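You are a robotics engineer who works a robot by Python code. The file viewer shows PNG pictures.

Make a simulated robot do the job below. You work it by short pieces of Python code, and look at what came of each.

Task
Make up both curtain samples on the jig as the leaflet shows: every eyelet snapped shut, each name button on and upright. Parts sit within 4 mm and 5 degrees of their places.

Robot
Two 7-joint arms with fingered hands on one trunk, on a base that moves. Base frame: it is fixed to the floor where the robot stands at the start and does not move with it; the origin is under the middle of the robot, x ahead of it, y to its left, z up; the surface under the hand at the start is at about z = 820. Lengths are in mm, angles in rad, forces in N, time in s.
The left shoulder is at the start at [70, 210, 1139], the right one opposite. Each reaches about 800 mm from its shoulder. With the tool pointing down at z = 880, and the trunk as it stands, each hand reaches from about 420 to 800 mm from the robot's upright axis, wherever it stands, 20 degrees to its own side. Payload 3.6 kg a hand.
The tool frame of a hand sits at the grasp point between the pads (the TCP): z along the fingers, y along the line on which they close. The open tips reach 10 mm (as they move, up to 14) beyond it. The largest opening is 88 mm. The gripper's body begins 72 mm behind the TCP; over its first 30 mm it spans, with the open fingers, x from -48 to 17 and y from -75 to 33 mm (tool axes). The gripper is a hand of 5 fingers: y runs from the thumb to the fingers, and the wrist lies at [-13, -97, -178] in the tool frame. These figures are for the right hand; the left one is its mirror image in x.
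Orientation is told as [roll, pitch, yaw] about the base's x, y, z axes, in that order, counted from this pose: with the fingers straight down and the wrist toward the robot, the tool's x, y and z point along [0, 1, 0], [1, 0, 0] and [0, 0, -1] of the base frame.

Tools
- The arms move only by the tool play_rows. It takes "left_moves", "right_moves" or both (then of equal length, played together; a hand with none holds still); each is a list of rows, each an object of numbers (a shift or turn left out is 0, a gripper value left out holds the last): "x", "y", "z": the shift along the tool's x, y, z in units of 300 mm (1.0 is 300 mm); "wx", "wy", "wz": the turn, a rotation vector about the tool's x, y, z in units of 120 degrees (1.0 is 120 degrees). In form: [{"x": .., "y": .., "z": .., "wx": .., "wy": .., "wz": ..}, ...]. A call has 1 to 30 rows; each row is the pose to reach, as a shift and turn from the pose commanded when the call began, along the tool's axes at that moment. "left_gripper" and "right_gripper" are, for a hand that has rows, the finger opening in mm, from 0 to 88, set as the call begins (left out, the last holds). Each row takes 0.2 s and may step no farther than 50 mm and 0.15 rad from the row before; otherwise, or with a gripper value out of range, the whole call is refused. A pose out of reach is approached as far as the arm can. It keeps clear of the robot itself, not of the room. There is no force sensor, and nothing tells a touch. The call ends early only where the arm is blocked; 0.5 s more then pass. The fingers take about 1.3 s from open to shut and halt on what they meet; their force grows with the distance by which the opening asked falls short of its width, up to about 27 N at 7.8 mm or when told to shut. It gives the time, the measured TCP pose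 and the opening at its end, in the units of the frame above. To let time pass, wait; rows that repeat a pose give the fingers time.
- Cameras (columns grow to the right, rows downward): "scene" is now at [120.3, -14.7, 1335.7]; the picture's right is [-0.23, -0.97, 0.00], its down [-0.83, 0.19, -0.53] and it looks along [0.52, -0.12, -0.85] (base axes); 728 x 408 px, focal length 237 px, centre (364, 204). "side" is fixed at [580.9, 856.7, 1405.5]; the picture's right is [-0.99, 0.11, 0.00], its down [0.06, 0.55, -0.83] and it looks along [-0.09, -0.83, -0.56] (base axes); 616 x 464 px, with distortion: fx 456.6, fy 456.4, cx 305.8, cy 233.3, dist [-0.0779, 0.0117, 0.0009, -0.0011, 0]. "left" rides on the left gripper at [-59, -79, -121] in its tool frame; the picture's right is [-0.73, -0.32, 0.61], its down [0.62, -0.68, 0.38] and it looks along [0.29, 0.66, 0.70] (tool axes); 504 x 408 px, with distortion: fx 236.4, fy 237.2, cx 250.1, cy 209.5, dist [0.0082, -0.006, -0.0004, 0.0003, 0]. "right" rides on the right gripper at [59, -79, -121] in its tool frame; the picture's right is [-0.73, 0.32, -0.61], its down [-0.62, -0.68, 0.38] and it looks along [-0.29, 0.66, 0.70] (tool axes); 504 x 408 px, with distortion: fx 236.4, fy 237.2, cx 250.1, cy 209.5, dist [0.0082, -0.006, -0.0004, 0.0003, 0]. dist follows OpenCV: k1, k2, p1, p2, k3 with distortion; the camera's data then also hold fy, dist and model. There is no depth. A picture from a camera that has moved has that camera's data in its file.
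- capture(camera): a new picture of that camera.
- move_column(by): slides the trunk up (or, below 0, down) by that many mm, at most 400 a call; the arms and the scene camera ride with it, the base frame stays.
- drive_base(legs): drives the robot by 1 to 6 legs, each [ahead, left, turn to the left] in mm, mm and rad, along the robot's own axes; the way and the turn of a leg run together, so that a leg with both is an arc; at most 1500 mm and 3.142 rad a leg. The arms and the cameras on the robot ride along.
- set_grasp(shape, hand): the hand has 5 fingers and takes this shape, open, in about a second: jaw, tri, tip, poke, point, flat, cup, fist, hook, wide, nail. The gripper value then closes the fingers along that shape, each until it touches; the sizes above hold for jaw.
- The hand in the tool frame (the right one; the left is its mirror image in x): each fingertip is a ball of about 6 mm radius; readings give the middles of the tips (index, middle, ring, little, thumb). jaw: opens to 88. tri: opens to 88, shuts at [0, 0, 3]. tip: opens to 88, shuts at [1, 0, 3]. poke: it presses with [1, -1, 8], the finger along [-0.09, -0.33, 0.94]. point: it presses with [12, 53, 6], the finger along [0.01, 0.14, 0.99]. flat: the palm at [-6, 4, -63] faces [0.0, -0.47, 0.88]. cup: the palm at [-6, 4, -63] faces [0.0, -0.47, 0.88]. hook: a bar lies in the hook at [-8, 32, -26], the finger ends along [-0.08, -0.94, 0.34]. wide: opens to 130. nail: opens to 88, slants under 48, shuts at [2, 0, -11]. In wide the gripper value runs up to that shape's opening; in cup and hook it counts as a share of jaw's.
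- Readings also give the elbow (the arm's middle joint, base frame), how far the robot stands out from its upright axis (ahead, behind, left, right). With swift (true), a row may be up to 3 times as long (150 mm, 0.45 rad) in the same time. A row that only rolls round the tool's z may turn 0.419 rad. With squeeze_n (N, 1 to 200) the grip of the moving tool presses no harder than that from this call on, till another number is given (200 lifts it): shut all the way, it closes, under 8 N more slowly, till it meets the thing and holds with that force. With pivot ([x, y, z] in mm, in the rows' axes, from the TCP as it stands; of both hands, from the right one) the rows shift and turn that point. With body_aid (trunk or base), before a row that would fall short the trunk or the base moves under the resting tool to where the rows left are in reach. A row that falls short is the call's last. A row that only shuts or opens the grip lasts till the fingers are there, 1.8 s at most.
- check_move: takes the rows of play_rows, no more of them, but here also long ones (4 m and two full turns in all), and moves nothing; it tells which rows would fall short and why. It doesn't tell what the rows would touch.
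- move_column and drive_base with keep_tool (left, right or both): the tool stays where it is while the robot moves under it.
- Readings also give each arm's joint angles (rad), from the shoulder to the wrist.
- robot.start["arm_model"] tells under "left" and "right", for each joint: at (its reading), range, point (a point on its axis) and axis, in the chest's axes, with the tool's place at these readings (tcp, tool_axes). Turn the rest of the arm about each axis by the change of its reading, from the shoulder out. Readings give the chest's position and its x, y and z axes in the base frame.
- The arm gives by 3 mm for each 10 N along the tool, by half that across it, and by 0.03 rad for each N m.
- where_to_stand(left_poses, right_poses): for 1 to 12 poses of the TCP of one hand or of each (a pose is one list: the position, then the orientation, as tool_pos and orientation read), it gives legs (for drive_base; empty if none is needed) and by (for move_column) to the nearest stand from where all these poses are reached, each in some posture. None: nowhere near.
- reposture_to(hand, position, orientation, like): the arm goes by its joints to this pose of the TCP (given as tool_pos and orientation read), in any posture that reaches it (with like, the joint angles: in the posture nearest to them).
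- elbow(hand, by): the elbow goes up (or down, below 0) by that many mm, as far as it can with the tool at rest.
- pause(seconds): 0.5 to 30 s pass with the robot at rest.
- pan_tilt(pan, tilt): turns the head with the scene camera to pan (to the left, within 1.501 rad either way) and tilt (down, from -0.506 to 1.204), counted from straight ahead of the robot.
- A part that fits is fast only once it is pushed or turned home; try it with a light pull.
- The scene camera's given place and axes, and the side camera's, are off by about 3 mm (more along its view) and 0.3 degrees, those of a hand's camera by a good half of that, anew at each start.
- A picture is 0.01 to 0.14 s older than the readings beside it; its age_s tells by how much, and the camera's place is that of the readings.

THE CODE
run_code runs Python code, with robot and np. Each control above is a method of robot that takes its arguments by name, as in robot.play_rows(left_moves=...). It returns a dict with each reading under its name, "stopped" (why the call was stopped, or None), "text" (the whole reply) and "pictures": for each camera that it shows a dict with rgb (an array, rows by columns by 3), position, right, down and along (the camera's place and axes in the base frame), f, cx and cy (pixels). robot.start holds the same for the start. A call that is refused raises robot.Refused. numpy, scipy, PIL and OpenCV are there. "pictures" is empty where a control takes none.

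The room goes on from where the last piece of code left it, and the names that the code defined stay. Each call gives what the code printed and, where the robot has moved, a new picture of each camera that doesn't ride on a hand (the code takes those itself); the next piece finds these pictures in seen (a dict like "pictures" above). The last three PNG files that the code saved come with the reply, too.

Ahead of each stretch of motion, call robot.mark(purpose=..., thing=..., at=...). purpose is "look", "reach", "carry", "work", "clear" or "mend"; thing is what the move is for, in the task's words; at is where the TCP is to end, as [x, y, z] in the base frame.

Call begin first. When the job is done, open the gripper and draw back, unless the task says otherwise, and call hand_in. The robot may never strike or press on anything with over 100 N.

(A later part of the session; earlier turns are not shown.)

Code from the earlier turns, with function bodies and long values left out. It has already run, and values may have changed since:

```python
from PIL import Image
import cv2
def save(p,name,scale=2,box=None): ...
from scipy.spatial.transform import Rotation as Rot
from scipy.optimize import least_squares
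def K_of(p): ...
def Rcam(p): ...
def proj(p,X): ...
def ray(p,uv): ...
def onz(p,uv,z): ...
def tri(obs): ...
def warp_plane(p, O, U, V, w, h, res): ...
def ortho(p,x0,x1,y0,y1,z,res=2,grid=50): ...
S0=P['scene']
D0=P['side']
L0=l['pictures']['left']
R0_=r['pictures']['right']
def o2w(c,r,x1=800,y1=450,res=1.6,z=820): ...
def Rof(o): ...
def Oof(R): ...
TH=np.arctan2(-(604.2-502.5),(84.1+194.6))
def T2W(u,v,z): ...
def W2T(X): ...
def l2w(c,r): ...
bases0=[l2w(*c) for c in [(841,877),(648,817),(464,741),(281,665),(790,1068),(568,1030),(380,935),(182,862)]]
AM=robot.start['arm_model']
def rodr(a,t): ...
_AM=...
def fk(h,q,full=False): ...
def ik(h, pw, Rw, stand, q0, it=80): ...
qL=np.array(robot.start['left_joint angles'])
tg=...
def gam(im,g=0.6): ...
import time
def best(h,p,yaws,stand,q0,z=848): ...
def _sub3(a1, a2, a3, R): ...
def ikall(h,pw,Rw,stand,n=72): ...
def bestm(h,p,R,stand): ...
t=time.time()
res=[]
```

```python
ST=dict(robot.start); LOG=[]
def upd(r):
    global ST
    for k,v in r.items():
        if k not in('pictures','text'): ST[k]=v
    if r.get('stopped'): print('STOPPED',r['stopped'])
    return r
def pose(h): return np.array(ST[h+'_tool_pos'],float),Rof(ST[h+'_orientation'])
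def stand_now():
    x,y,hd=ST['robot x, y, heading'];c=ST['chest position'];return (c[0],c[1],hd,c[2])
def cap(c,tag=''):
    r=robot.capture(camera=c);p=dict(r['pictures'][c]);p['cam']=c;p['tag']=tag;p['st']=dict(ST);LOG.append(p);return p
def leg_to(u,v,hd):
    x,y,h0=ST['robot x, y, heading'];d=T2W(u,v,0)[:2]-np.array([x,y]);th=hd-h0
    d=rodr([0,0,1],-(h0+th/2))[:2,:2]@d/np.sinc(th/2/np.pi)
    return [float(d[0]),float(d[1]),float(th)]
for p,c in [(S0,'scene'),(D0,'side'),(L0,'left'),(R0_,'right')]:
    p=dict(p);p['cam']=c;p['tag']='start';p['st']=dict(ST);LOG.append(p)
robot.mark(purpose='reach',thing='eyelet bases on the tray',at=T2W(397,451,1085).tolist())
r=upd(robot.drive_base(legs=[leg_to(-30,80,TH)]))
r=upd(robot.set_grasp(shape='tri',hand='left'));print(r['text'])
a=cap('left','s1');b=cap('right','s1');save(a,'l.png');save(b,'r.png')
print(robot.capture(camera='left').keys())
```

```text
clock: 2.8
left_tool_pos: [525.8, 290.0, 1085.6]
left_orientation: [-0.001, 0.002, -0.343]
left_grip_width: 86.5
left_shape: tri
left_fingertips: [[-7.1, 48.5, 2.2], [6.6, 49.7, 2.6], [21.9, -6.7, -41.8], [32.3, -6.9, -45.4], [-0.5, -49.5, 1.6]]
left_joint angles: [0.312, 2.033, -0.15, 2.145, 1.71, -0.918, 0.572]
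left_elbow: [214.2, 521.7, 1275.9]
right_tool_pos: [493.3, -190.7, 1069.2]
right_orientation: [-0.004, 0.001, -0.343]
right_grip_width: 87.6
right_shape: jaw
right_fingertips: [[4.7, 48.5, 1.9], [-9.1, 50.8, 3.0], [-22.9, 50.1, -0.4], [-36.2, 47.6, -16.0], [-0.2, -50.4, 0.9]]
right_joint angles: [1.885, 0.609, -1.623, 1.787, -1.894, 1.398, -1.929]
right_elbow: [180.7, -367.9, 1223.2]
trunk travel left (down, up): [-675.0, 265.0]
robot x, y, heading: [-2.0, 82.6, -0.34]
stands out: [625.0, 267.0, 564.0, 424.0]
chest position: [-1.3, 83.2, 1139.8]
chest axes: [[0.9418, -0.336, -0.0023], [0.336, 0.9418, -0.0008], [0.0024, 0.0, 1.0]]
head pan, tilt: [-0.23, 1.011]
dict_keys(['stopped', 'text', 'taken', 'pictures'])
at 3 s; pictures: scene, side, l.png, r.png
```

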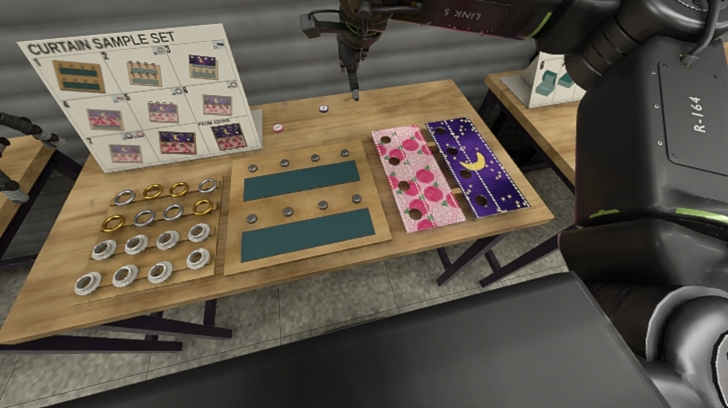

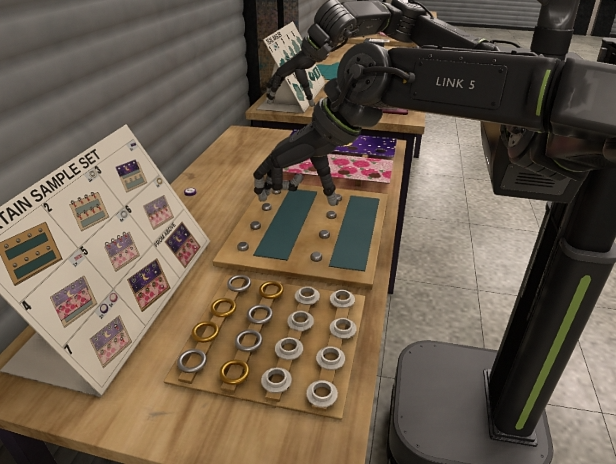

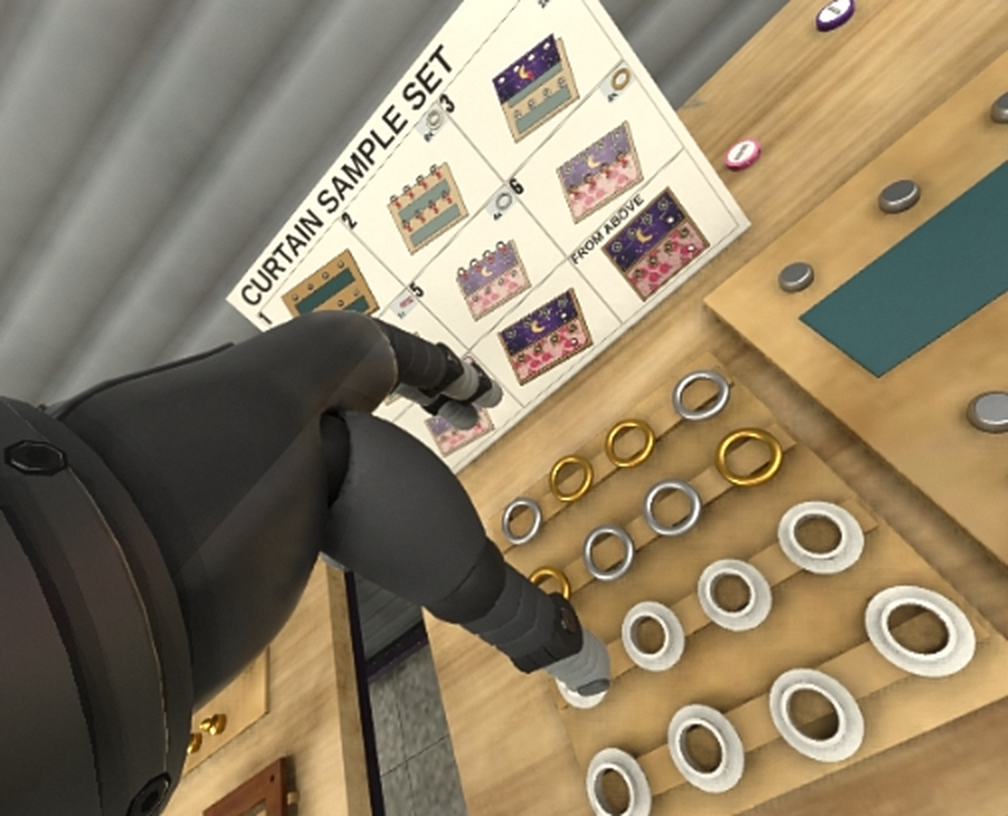

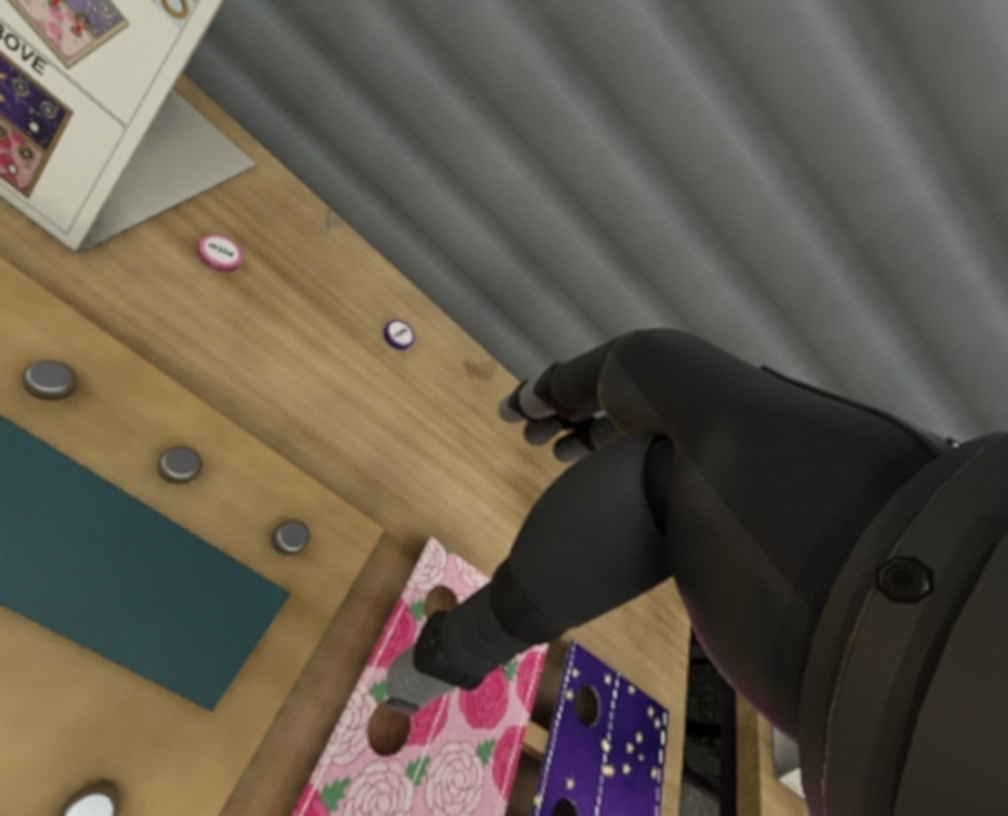

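```python
from scipy.ndimage import map_coordinates, gaussian_filter1d
def addseen(tag):
    for c in ('scene','side'):
        p=dict(seen[c]);p['cam']=c;p['tag']=tag;p['st']=dict(ST);LOG.append(p)
addseen('s1')
CAL={c:np.zeros(6) for c in ('scene','side','left','right')}
def cor(p,cal=None):
    c=CAL[p['cam']] if cal is None else cal
    R=Rcam(p);R2=Rot.from_rotvec(c[3:]*1e-3).as_matrix()@R
    q=dict(p);q['position']=np.array(p['position'])+R.T@c[:3];q['right'],q['down'],q['along']=R2;return q
def chan(p,kind):
    a=p['rgb'].astype(float)
    if kind=='white': return a[...,2]
    if kind=='red': return a[...,0]
    if kind=='lum': return a.mean(2)
    if kind=='yel': return (a[...,0]-a[...,2])/(a.sum(2)+30)*300
    if kind=='green': return a[...,1]
def edges(p,pts,nrm,kind,sign,span=3.0,thr=8):
    # pts,nrm world; search in image along projected normal; span in px
    q=cor(p);uv=proj(q,pts);tn=proj(q,pts+np.cross([0,0,1],nrm))-uv;d=proj(q,pts+nrm)-uv
    n=np.c_[-tn[:,1],tn[:,0]];n*=np.sign((n*d).sum(1))[:,None];n/=np.linalg.norm(n,axis=1,keepdims=True)+1e-9
    return edges_uv(p,uv,n,kind,sign,span,thr)
def edges_uv(p,uv,n,kind,sign,span=3.0,thr=8):
    im=chan(p,kind);s=np.arange(-span-1,span+1.01,0.2)
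    S=uv[:,None,:]+s[None,:,None]*n[:,None,:];H,W=im.shape
    ok=(S[...,0].min(1)>1)&(S[...,0].max(1)<W-2)&(S[...,1].min(1)>1)&(S[...,1].max(1)<H-2)
    pr=map_coordinates(im,[S[...,1],S[...,0]],order=3,mode='nearest');g=sign*gaussian_filter1d(pr,2.5,axis=1,order=1)/0.2
    i=g[:,5:-5].argmax(1)+5;k=np.arange(len(uv));a,b,c=g[k,i-1],g[k,i],g[k,i+1]
    off=np.clip(0.5*(a-c)/(a-2*b+c-1e-9),-1,1);ok&=(b>thr)&(b>=a)&(b>=c)
    return (uv+(s[i]+off*0.2)[:,None]*n)[ok]
def cyl_sil(p,c,r,z0,z1,N=48):
    a=np.linspace(0,2*np.pi,N,endpoint=False);n=np.c_[np.cos(a),np.sin(a),0*a];o=cor(p)['position']
    pts=np.array([c[0],c[1],0])+r*n;near=((o-pts)[:,:2]*n[:,:2]).sum(1)>0;pts[:,2]=np.where(near,z0,z1);return pts,n
def cyl_res(q,uv,c,r,z0,z1):
    d=ray(q,uv);o=q['position'];A=(o+d*((z0-o[2])/d[:,2])[:,None])[:,:2]-c[:2];B=(o+d*((z1-o[2])/d[:,2])[:,None])[:,:2]-c[:2]
    e=B-A;t=np.clip(-(A*e).sum(1)/((e*e).sum(1)+1e-9),0,1);return np.linalg.norm(A+t[:,None]*e,axis=1)-r
def show(p,pts,box=None,scale=4,name='a.png',extra=None):
    im=p['rgb'];H,W=im.shape[:2]
    if box is None: box=(0,0,W,H)
    box=[int(max(0,box[0])),int(max(0,box[1])),int(min(W,box[2])),int(min(H,box[3]))]
    im=np.array(Image.fromarray(im).crop(box).resize((int((box[2]-box[0])*scale),int((box[3]-box[1])*scale)),Image.BICUBIC))
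    for P_,col in ((pts,(255,0,0)),(extra,(0,255,0))):
        if P_ is None: continue
        for u_,v_ in np.reshape(P_,(-1,2)): cv2.circle(im,(int(round((u_+.5-box[0])*scale-.5)),int(round((v_+.5-box[1])*scale-.5))),1,col,-1)
    if name: Image.fromarray(im).save(name)
    return im
print([(i,p['cam'],p['tag']) for i,p in enumerate(LOG)])
B=np.array(bases0)[:,:2].copy();OB=[]
for i in [0,1,2,4,6,7]:
    p=LOG[i]
    for j in range(8):
        if i==4 and j==3: continue
        c=B[j].copy();z=838
        for span in (4,2.5,1.5):
            uv=edges(p,*cyl_sil(p,c,23,z-2,z),'white',-1,span,12)
            if len(uv)<10: break
            s=least_squares(lambda x:cyl_res(cor(p),uv,x[:2],23,z-2,z),c,loss='soft_l1',f_scale=0.5);c=s.x
        if len(uv)>=10: OB.append((i,j,uv));
        print(i,j,len(uv),c-B[j],round(np.std(s.fun),2),round(np.median(s.fun),2),end=' | ')
    print()
show(LOG[4],np.vstack([o[2] for o in OB if o[0]==4]),(260,230,504,408),5)
show(LOG[1],np.vstack([o[2] for o in OB if o[0]==1]),(240,270,380,420),7,'b.png')
```

```text
[(0, 'scene', 'start'), (1, 'side', 'start'), (2, 'left', 'start'), (3, 'right', 'start'), (4, 'left', 's1'), (5, 'right', 's1'), (6, 'scene', 's1'), (7, 'side', 's1')]
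0 0 48 [1.9 2.2] 0.47 0.06 | 0 1 48 [1.9 2.5] 0.66 0.02 | 0 2 48 [2.5 2.4] 0.96 0.37 | 0 3 44 [2.4 3.3] 1.09 -0.13 | 0 4 48 [1.9 1.7] 0.37 -0.02 | 0 5 48 [2.1 2. ] 0.44 -0.15 | 0 6 48 [2.3 2.4] 0.81 0.11 | 0 7 46 [1.8 2.9] 1.08 0.16 | 
1 0 48 [-0.4 -3.9] 0.85 0.06 | 1 1 48 [-1.  -3.1] 0.62 -0.09 | 1 2 48 [-0.6 -2.5] 0.36 -0.18 | 1 3 48 [-1.5 -1.9] 0.41 -0.23 | 1 4 48 [-0.6 -4.3] 0.65 -0.15 | 1 5 48 [-1.2 -3.5] 0.42 -0.21 | 1 6 48 [-1.2 -2.5] 0.63 -0.12 | 1 7 48 [-1.9 -1.9] 0.43 -0.07 | 
2 0 48 [ 0.8 -0. ] 0.19 -0.06 | 2 1 48 [0.5 0.2] 0.22 0.01 | 2 2 48 [1.1 0.1] 0.23 -0.01 | 2 3 48 [0.4 0.5] 0.3 -0.01 | 2 4 48 [ 0.3 -0. ] 0.14 0.03 | 2 5 48 [0.4 0. ] 0.16 0.02 | 2 6 48 [0.6 0.4] 0.24 -0.04 | 2 7 48 [0.2 0.4] 0.25 -0.02 | 
4 0 48 [ 0.6 -1.8] 0.14 0.01 | 4 1 48 [ 0.1 -1.8] 0.17 -0.0 | 4 2 48 [ 0.6 -2.1] 0.14 -0.08 | 4 4 48 [ 0.6 -2.1] 0.07 0.05 | 4 5 48 [ 0.3 -2.2] 0.1 0.0 | 4 6 48 [ 0.3 -2. ] 0.15 -0.06 | 4 7 32 [-0.4 -2. ] 0.27 -0.12 | 
6 0 48 [2.3 0.5] 0.49 0.17 | 6 1 48 [1.8 0.5] 0.66 -0.07 | 6 2 48 [2.5 0.4] 0.84 -0.01 | 6 3 48 [2.3 1.1] 0.91 0.05 | 6 4 48 [ 2.1 -0.1] 0.54 -0.14 | 6 5 48 [ 1.9 -0.2] 0.49 -0.09 | 6 6 48 [2.2 0.4] 0.84 -0.16 | 6 7 48 [1.6 0.6] 0.86 -0.04 | 
7 0 48 [-0.3 -3.9] 0.89 0.11 | 7 1 48 [-1. -3.] 0.64 -0.03 | 7 2 48 [-0.6 -2.5] 0.35 -0.17 | 7 3 48 [-1.5 -1.9] 0.38 -0.24 | 7 4 48 [-0.7 -4.3] 0.66 -0.13 | 7 5 48 [-1.1 -3.6] 0.48 -0.24 | 7 6 48 [-1.2 -2.6] 0.56 -0.17 | 7 7 48 [-1.9 -1.9] 0.38 -0.09 |
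at 3 s; pictures: a.png, b.png
```

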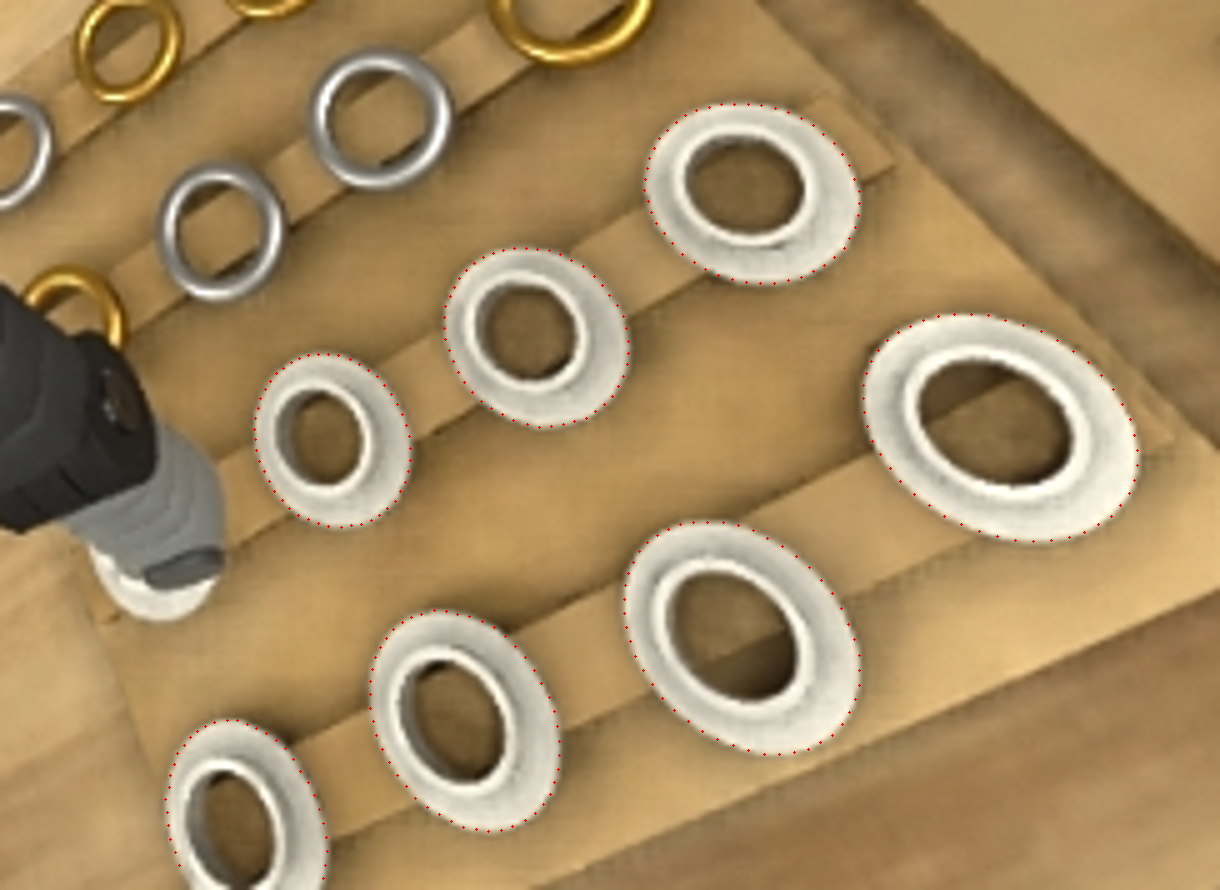

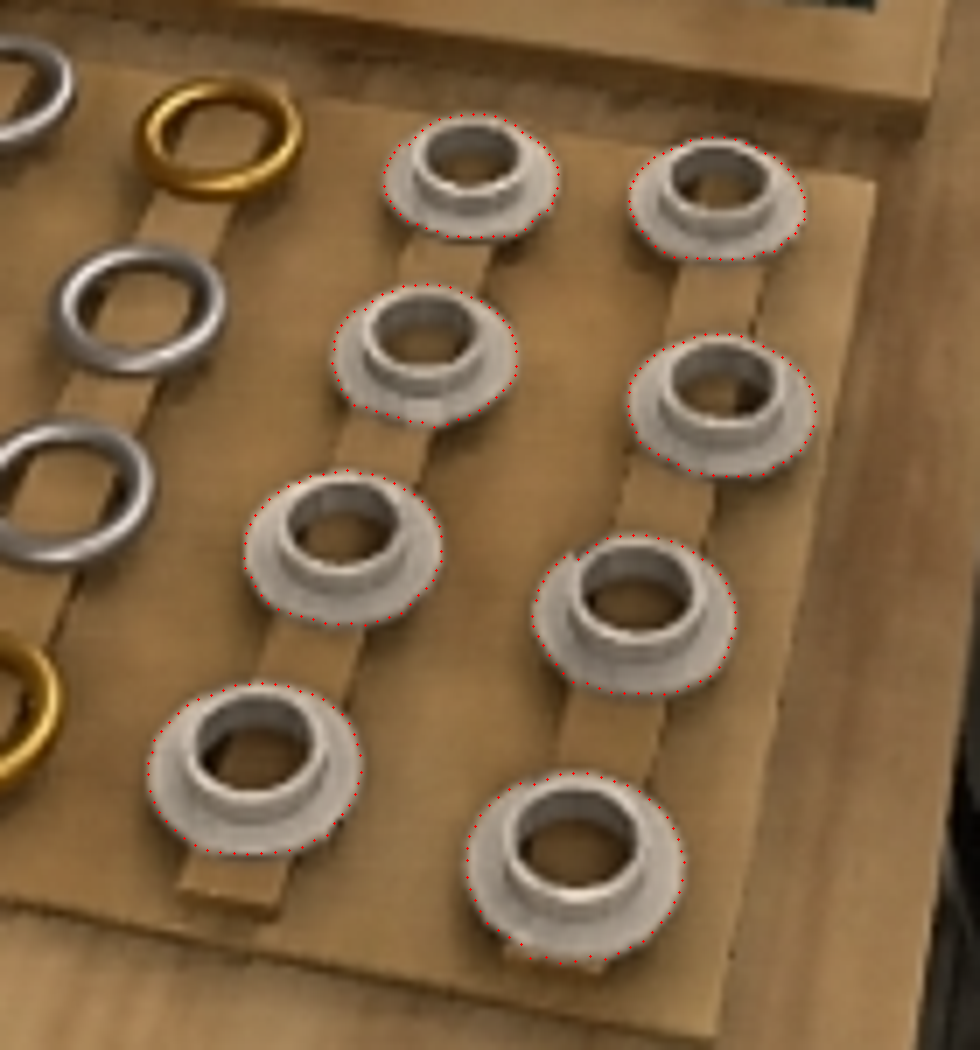

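```python
def scan(h,poses,us,vs,hds,zs,top=6):
    res=[]
    for u in us:
      for v in vs:
        for hd in hds:
          for z in zs:
            w=T2W(u,v,0);stand=(w[0],w[1],TH+hd,z)
            M=[round(float(bestm(h,T2W(*p[:3]),Rof([0,0,TH+p[3]]),stand)[0]),2) for p in poses]
            res.append((min(M),u,v,hd,z,M))
    res.sort(key=lambda r:-r[0])
    for r_ in res[:top]: print(*r_)
    return res
pi=np.pi
for h,y0 in [('right',0),('right',pi),('left',0)]:
    print(h,y0)
    poses=[(457,-290,855,y0),(457,-119,855,y0),(568,137,850,y0-pi/2),(408,137,850,y0-pi/2)]
    scan(h,poses,[-120,-30,60,140],[-300,-200,-100,0,80,200,300],[0.8,0.4,0,-0.4,-0.8],[1139,1240,1340],5)
    print([round(float(bestm(h,T2W(*p[:3]),Rof([0,0,TH+p[3]]),stand_now())[0]),2) for p in poses])
```

```text
right 0
0.31 -120 300 0.8 1139 [0.43, 0.46, 0.5, 0.31]
0.18 -120 200 0.8 1139 [0.6, 0.55, 0.4, 0.18]
0.18 -120 200 0.8 1340 [0.69, 0.59, 0.39, 0.18]
0.17 -30 200 0.8 1139 [0.48, 0.3, 0.22, 0.17]
0.15 -30 80 0.8 1340 [0.52, 0.45, 0.23, 0.15]
[0.54, 0.37, -1.0, -1.0]
right 3.141592653589793
0.56 140 -100 0.8 1340 [0.56, 0.57, 0.93, 0.63]
0.53 140 -200 0.8 1340 [0.53, 0.59, 0.88, 0.71]
0.5 60 0 0.8 1340 [0.59, 0.5, 0.97, 0.54]
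0.48 60 -200 0.8 1340 [0.51, 0.48, 0.84, 0.85]
0.48 60 -100 0.8 1340 [0.51, 0.48, 1.01, 0.75]
[-1.0, -1.0, 0.45, 0.71]
left 0
0.3 -30 -100 -0.4 1340 [0.31, 0.3, 0.42, 0.91]
0.27 -120 80 -0.8 1240 [0.36, 0.27, 0.59, 0.67]
0.27 140 -300 0 1340 [0.34, 0.4, 0.27, 0.59]
0.25 -120 0 -0.4 1139 [0.25, 0.31, 0.31, 0.58]
0.25 140 -300 -0.4 1340 [0.37, 0.29, 0.34, 0.25]
[-1.0, 0.09, 0.48, 0.65]
at 3 s; pictures: none, as the robot has not moved
```

```python
from scipy.spatial.transform import Slerp
def path_rows(p0,Rs,wps,vmax=40.,wmax=0.13,acc=12.,blend=30.,vend=3.,vstart=6.,slow=None):
    # wps: list of (pos,R). Rounded corners, eased speed. steps in mm per row.
    Pn=[np.array(p0,float)]+[np.array(w[0],float) for w in wps];Rn=[Rs]+[w[1] for w in wps]
    Xn=[np.r_[p,Rot.from_matrix(R@Rs.T).as_rotvec()*vmax/wmax] for p,R in zip(Pn,Rn)]
    pts=[Xn[0]]
    for i in range(1,len(Xn)-1):
        a,b,c=Xn[i-1],Xn[i],Xn[i+1];la,lc=np.linalg.norm(b-a),np.linalg.norm(c-b)
        if la<1e-6 or lc<1e-6: continue
        A=b+(a-b)/la*min(blend,la*0.45);C=b+(c-b)/lc*min(blend,lc*0.45)
        for t in np.linspace(0,1,12): pts.append((1-t)**2*A+2*t*(1-t)*b+t*t*C)
    pts.append(Xn[-1]);pts=np.array(pts);s=np.r_[0,np.cumsum(np.linalg.norm(np.diff(pts,axis=0),axis=1))];Ltot=s[-1]
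    ss=np.linspace(0,Ltot,400);v=np.minimum(vmax,np.minimum(np.sqrt(vstart**2+2*acc*ss),np.sqrt(vend**2+2*acc*(Ltot-ss))))
    tt=np.r_[0,np.cumsum(np.diff(ss)/(0.5*(v[1:]+v[:-1])))]
    def sample(n):
        sk=np.interp(np.linspace(0,tt[-1],n+1)[1:],tt,ss);X=np.array([np.interp(sk,s,pts[:,k]) for k in range(6)]).T
        return [(x[:3],Rot.from_rotvec(x[3:]*wmax/vmax).as_matrix()@Rs) for x in X]
    return max(1,int(np.ceil(tt[-1]))),sample
def to_rows(p0,Rs,poses):
    out=[]
    for p,R in poses:
        d=Rs.T@(p-p0)/300;w=Rot.from_matrix(Rs.T@R).as_rotvec()/(2*np.pi/3)
        out.append(dict(zip(['x','y','z','wx','wy','wz'],map(float,np.r_[d,w]))))
    return out
CMD={}
def go(left=None,right=None,lg=None,rg=None,sq=None,check=False,fromcmd=False,hold=0,**kw):
    plans={}
    for h,w in (('left',left),('right',right)):
        if w is not None:
            p0,Rs=CMD[h] if fromcmd else pose(h);plans[h]=(p0,Rs)+path_rows(p0,Rs,w,**kw)
    n=max(pl[2] for pl in plans.values());args={}
    for h,pl in plans.items():
        ps=pl[3](n);args[h+'_moves']=to_rows(pl[0],pl[1],ps+[ps[-1]]*hold)
    if check: return robot.check_move(**args)
    if lg is not None: args['left_gripper']=float(lg)
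    if rg is not None: args['right_gripper']=float(rg)
    if sq is not None: args['squeeze_n']=sq
    r=upd(robot.play_rows(**args))
    for h,w in (('left',left),('right',right)):
        if w is not None: CMD[h]=(np.array(w[-1][0],float),w[-1][1])
    return r
def grip(h,w,sq=None,n=1):
    a={h+'_moves':[{'x':0.0}]*n,h+'_gripper':float(w)}
    if sq is not None: a['squeeze_n']=sq
    return upd(robot.play_rows(**a))
def rep(h='left'):
    p,R=pose(h);print(h,'t=%.1f'%ST['clock'],'pos',p,'T',W2T(p),'ori',ST[h+'_orientation'],'w',ST[h+'_grip_width'],'tips',[ST[h+'_fingertips'][i] for i in (0,1,4)], 'err',(p-CMD[h][0]) if h in CMD else '')
YW=TH-0.5;RW=Rof([0,0,YW])
B=np.array(bases0)[:,:2]+[0.6,-1]
tl=[(np.r_[B[0],925],RW)];tr=[(T2W(340,-330,1075),Rof([0,0,TH]))]
print(go(left=tl,right=tr,check=True)['text'])
```

```text
every row is in reach
left fingertips at the last pose, as now bent (base frame): [[533.0, 177.0, 923.0], [544.0, 186.0, 922.0], [518.0, 238.0, 968.0], [524.0, 244.0, 972.0], [473.0, 256.0, 924.0]]
right fingertips at the last pose, as now bent (base frame): [[253.0, -440.0, 1073.0], [249.0, -454.0, 1072.0], [244.0, -467.0, 1075.0], [238.0, -478.0, 1091.0], [158.0, -411.0, 1074.0]]
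at 3 s; pictures: scene, side
```

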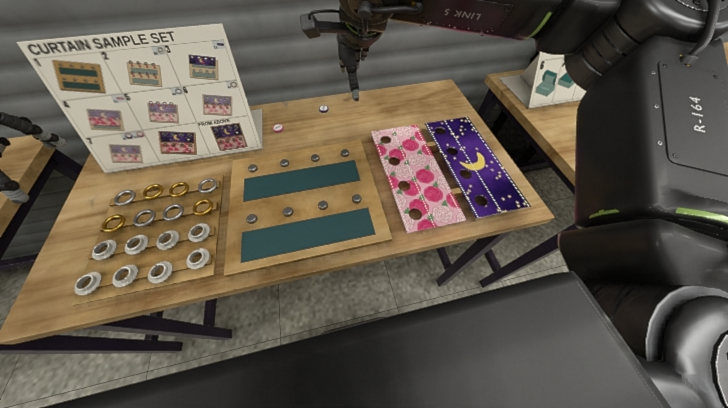

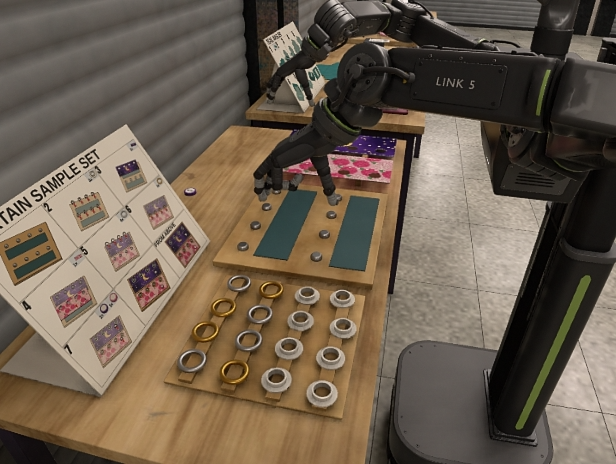

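```python
robot.mark(purpose='reach',thing='first eyelet base',at=[float(B[0][0]),float(B[0][1]),846.])
tl=[(np.r_[B[0],905],RW)]
r=go(left=tl,right=tr,lg=42);rep();rep('right');print(r['text'])
a=cap('left','b0 above');b=cap('right','park');save(a,'l.png');save(b,'r.png')
```

```text
left t=7.0 pos [505.6 218.3 904.6] T [400.1 378.4 904.6] ori [0.0, -0.001, -0.851] w 40.8 tips [[-7.4, 25.6, 4.1], [7.7, 27.8, 2.5], [0.3, -27.3, 2.9]] err [-1.4 -1.1 -0.4]
right t=7.0 pos [ 205.6 -427.4 1075.8] T [ 339.7 -331.  1075.8] ori [0.006, -0.002, -0.351] w 87.6 tips [[4.7, 48.5, 1.9], [-9.1, 50.8, 3.0], [-0.2, -50.4, 0.9]] err [-0.7 -0.8  0.8]
clock: 7.0
left_tool_pos: [505.6, 218.3, 904.6]
left_orientation: [0.0, -0.001, -0.851]
left_grip_width: 40.8
left_shape: tri
left_fingertips: [[-7.4, 25.6, 4.1], [7.7, 27.8, 2.5], [21.6, -6.0, -45.7], [30.8, -7.2, -51.5], [0.3, -27.3, 2.9]]
left_joint angles: [-0.489, 1.794, 0.164, 2.19, 1.321, -0.555, 0.34]
left_elbow: [289.0, 520.8, 1196.1]
right_tool_pos: [205.6, -427.4, 1075.8]
right_orientation: [0.006, -0.002, -0.351]
right_grip_width: 87.6
right_shape: jaw
right_fingertips: [[4.7, 48.5, 1.9], [-9.1, 50.8, 3.0], [-22.9, 50.1, -0.4], [-36.2, 47.6, -16.0], [-0.2, -50.4, 0.9]]
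right_joint angles: [1.934, 1.826, -1.454, 2.244, -1.614, 1.403, -2.707]
right_elbow: [-153.6, -409.7, 1126.7]
left joints allow a turn about the tool's z of: [0.0, -2.269]
right joints allow a turn about the tool's z of: [1.745, -0.175]
trunk travel left (down, up): [-675.0, 265.0]
robot x, y, heading: [-2.0, 82.6, -0.34]
stands out: [490.0, 267.0, 581.0, 577.0]
chest position: [-4.1, 82.9, 1142.8]
chest axes: [[0.9418, -0.3361, -0.0012], [0.3361, 0.9418, 0.0002], [0.0011, -0.0006, 1.0]]
head pan, tilt: [-0.23, 1.011]
at 7 s; pictures: scene, side, l.png, r.png
```

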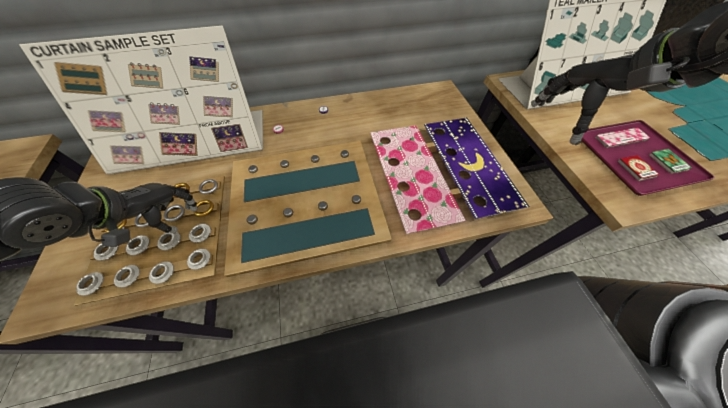

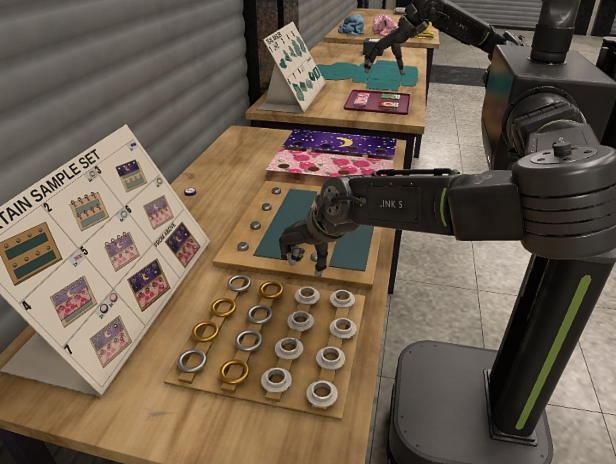

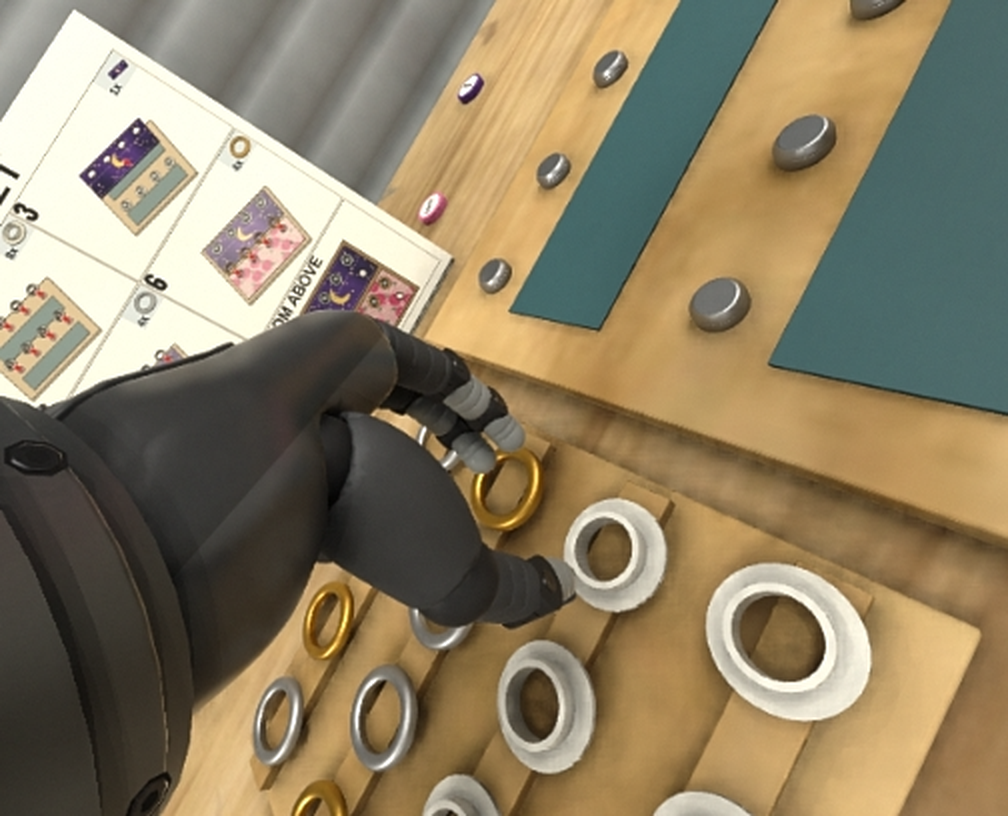

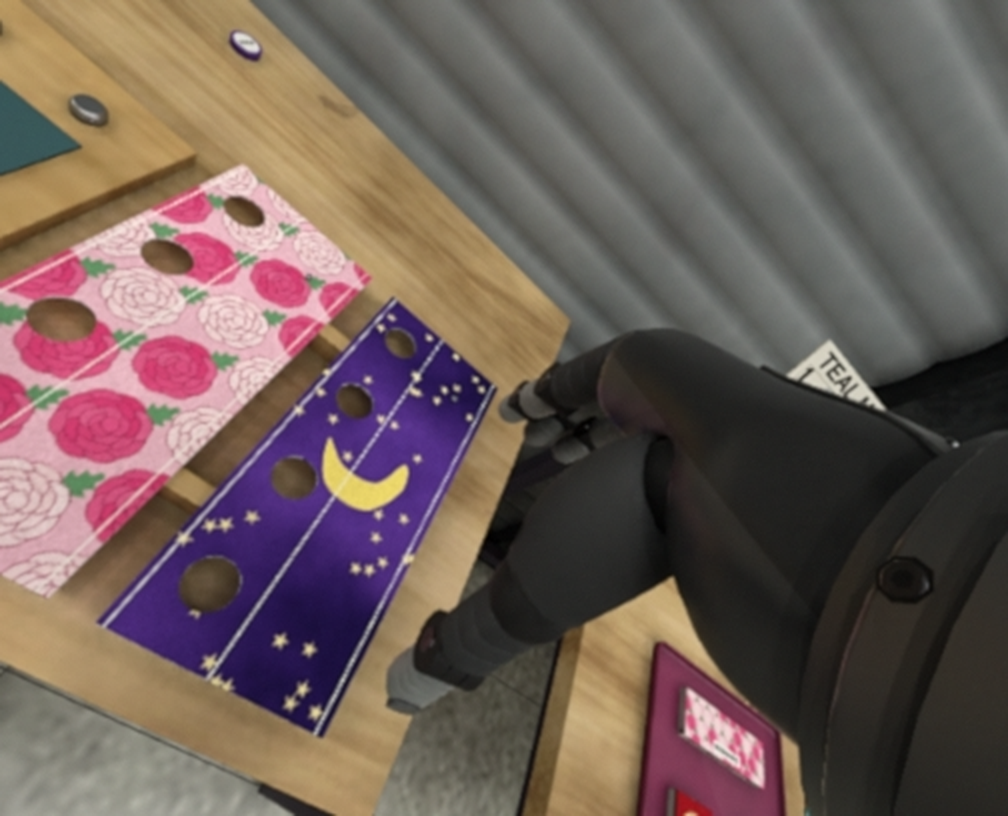

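```python
addseen('b0 above')
show(LOG[8],None,(230,220,450,408),7,'a.png');show(LOG[8],None,(230,0,460,200),7,'b.png')
print([(i,p['cam'],p['tag']) for i,p in enumerate(LOG)])
p=LOG[8];pt,Rt=pose('left');print(Rt.T@(p['position']-pt),Rt.T@Rcam(p).T*100)
for i in (2,4): 
    p=LOG[i];pt=np.array(p['st']['left_tool_pos']);Rt=Rof(p['st']['left_orientation']);print(Rt.T@(p['position']-pt),Rt.T@Rcam(p).T*100)
```

```text
[(0, 'scene', 'start'), (1, 'side', 'start'), (2, 'left', 'start'), (3, 'right', 'start'), (4, 'left', 's1'), (5, 'right', 's1'), (6, 'scene', 's1'), (7, 'side', 's1'), (8, 'left', 'b0 above'), (9, 'right', 'park'), (10, 'scene', 'b0 above'), (11, 'side', 'b0 above')]
[ -58.9  -79.3 -122.5] [[-72.6  62.3  29.1]
 [-32.2 -68.2  65.7]
 [ 60.8  38.3  69.6]]
[ -56.9  -79.2 -121.6] [[-72.6  62.4  29. ]
 [-32.3 -68.1  65.7]
 [ 60.7  38.3  69.6]]
[ -59.8  -78.  -120.6] [[-72.7  62.2  29.1]
 [-32.1 -68.2  65.7]
 [ 60.7  38.4  69.6]]
at 7 s; pictures: a.png, b.png
```

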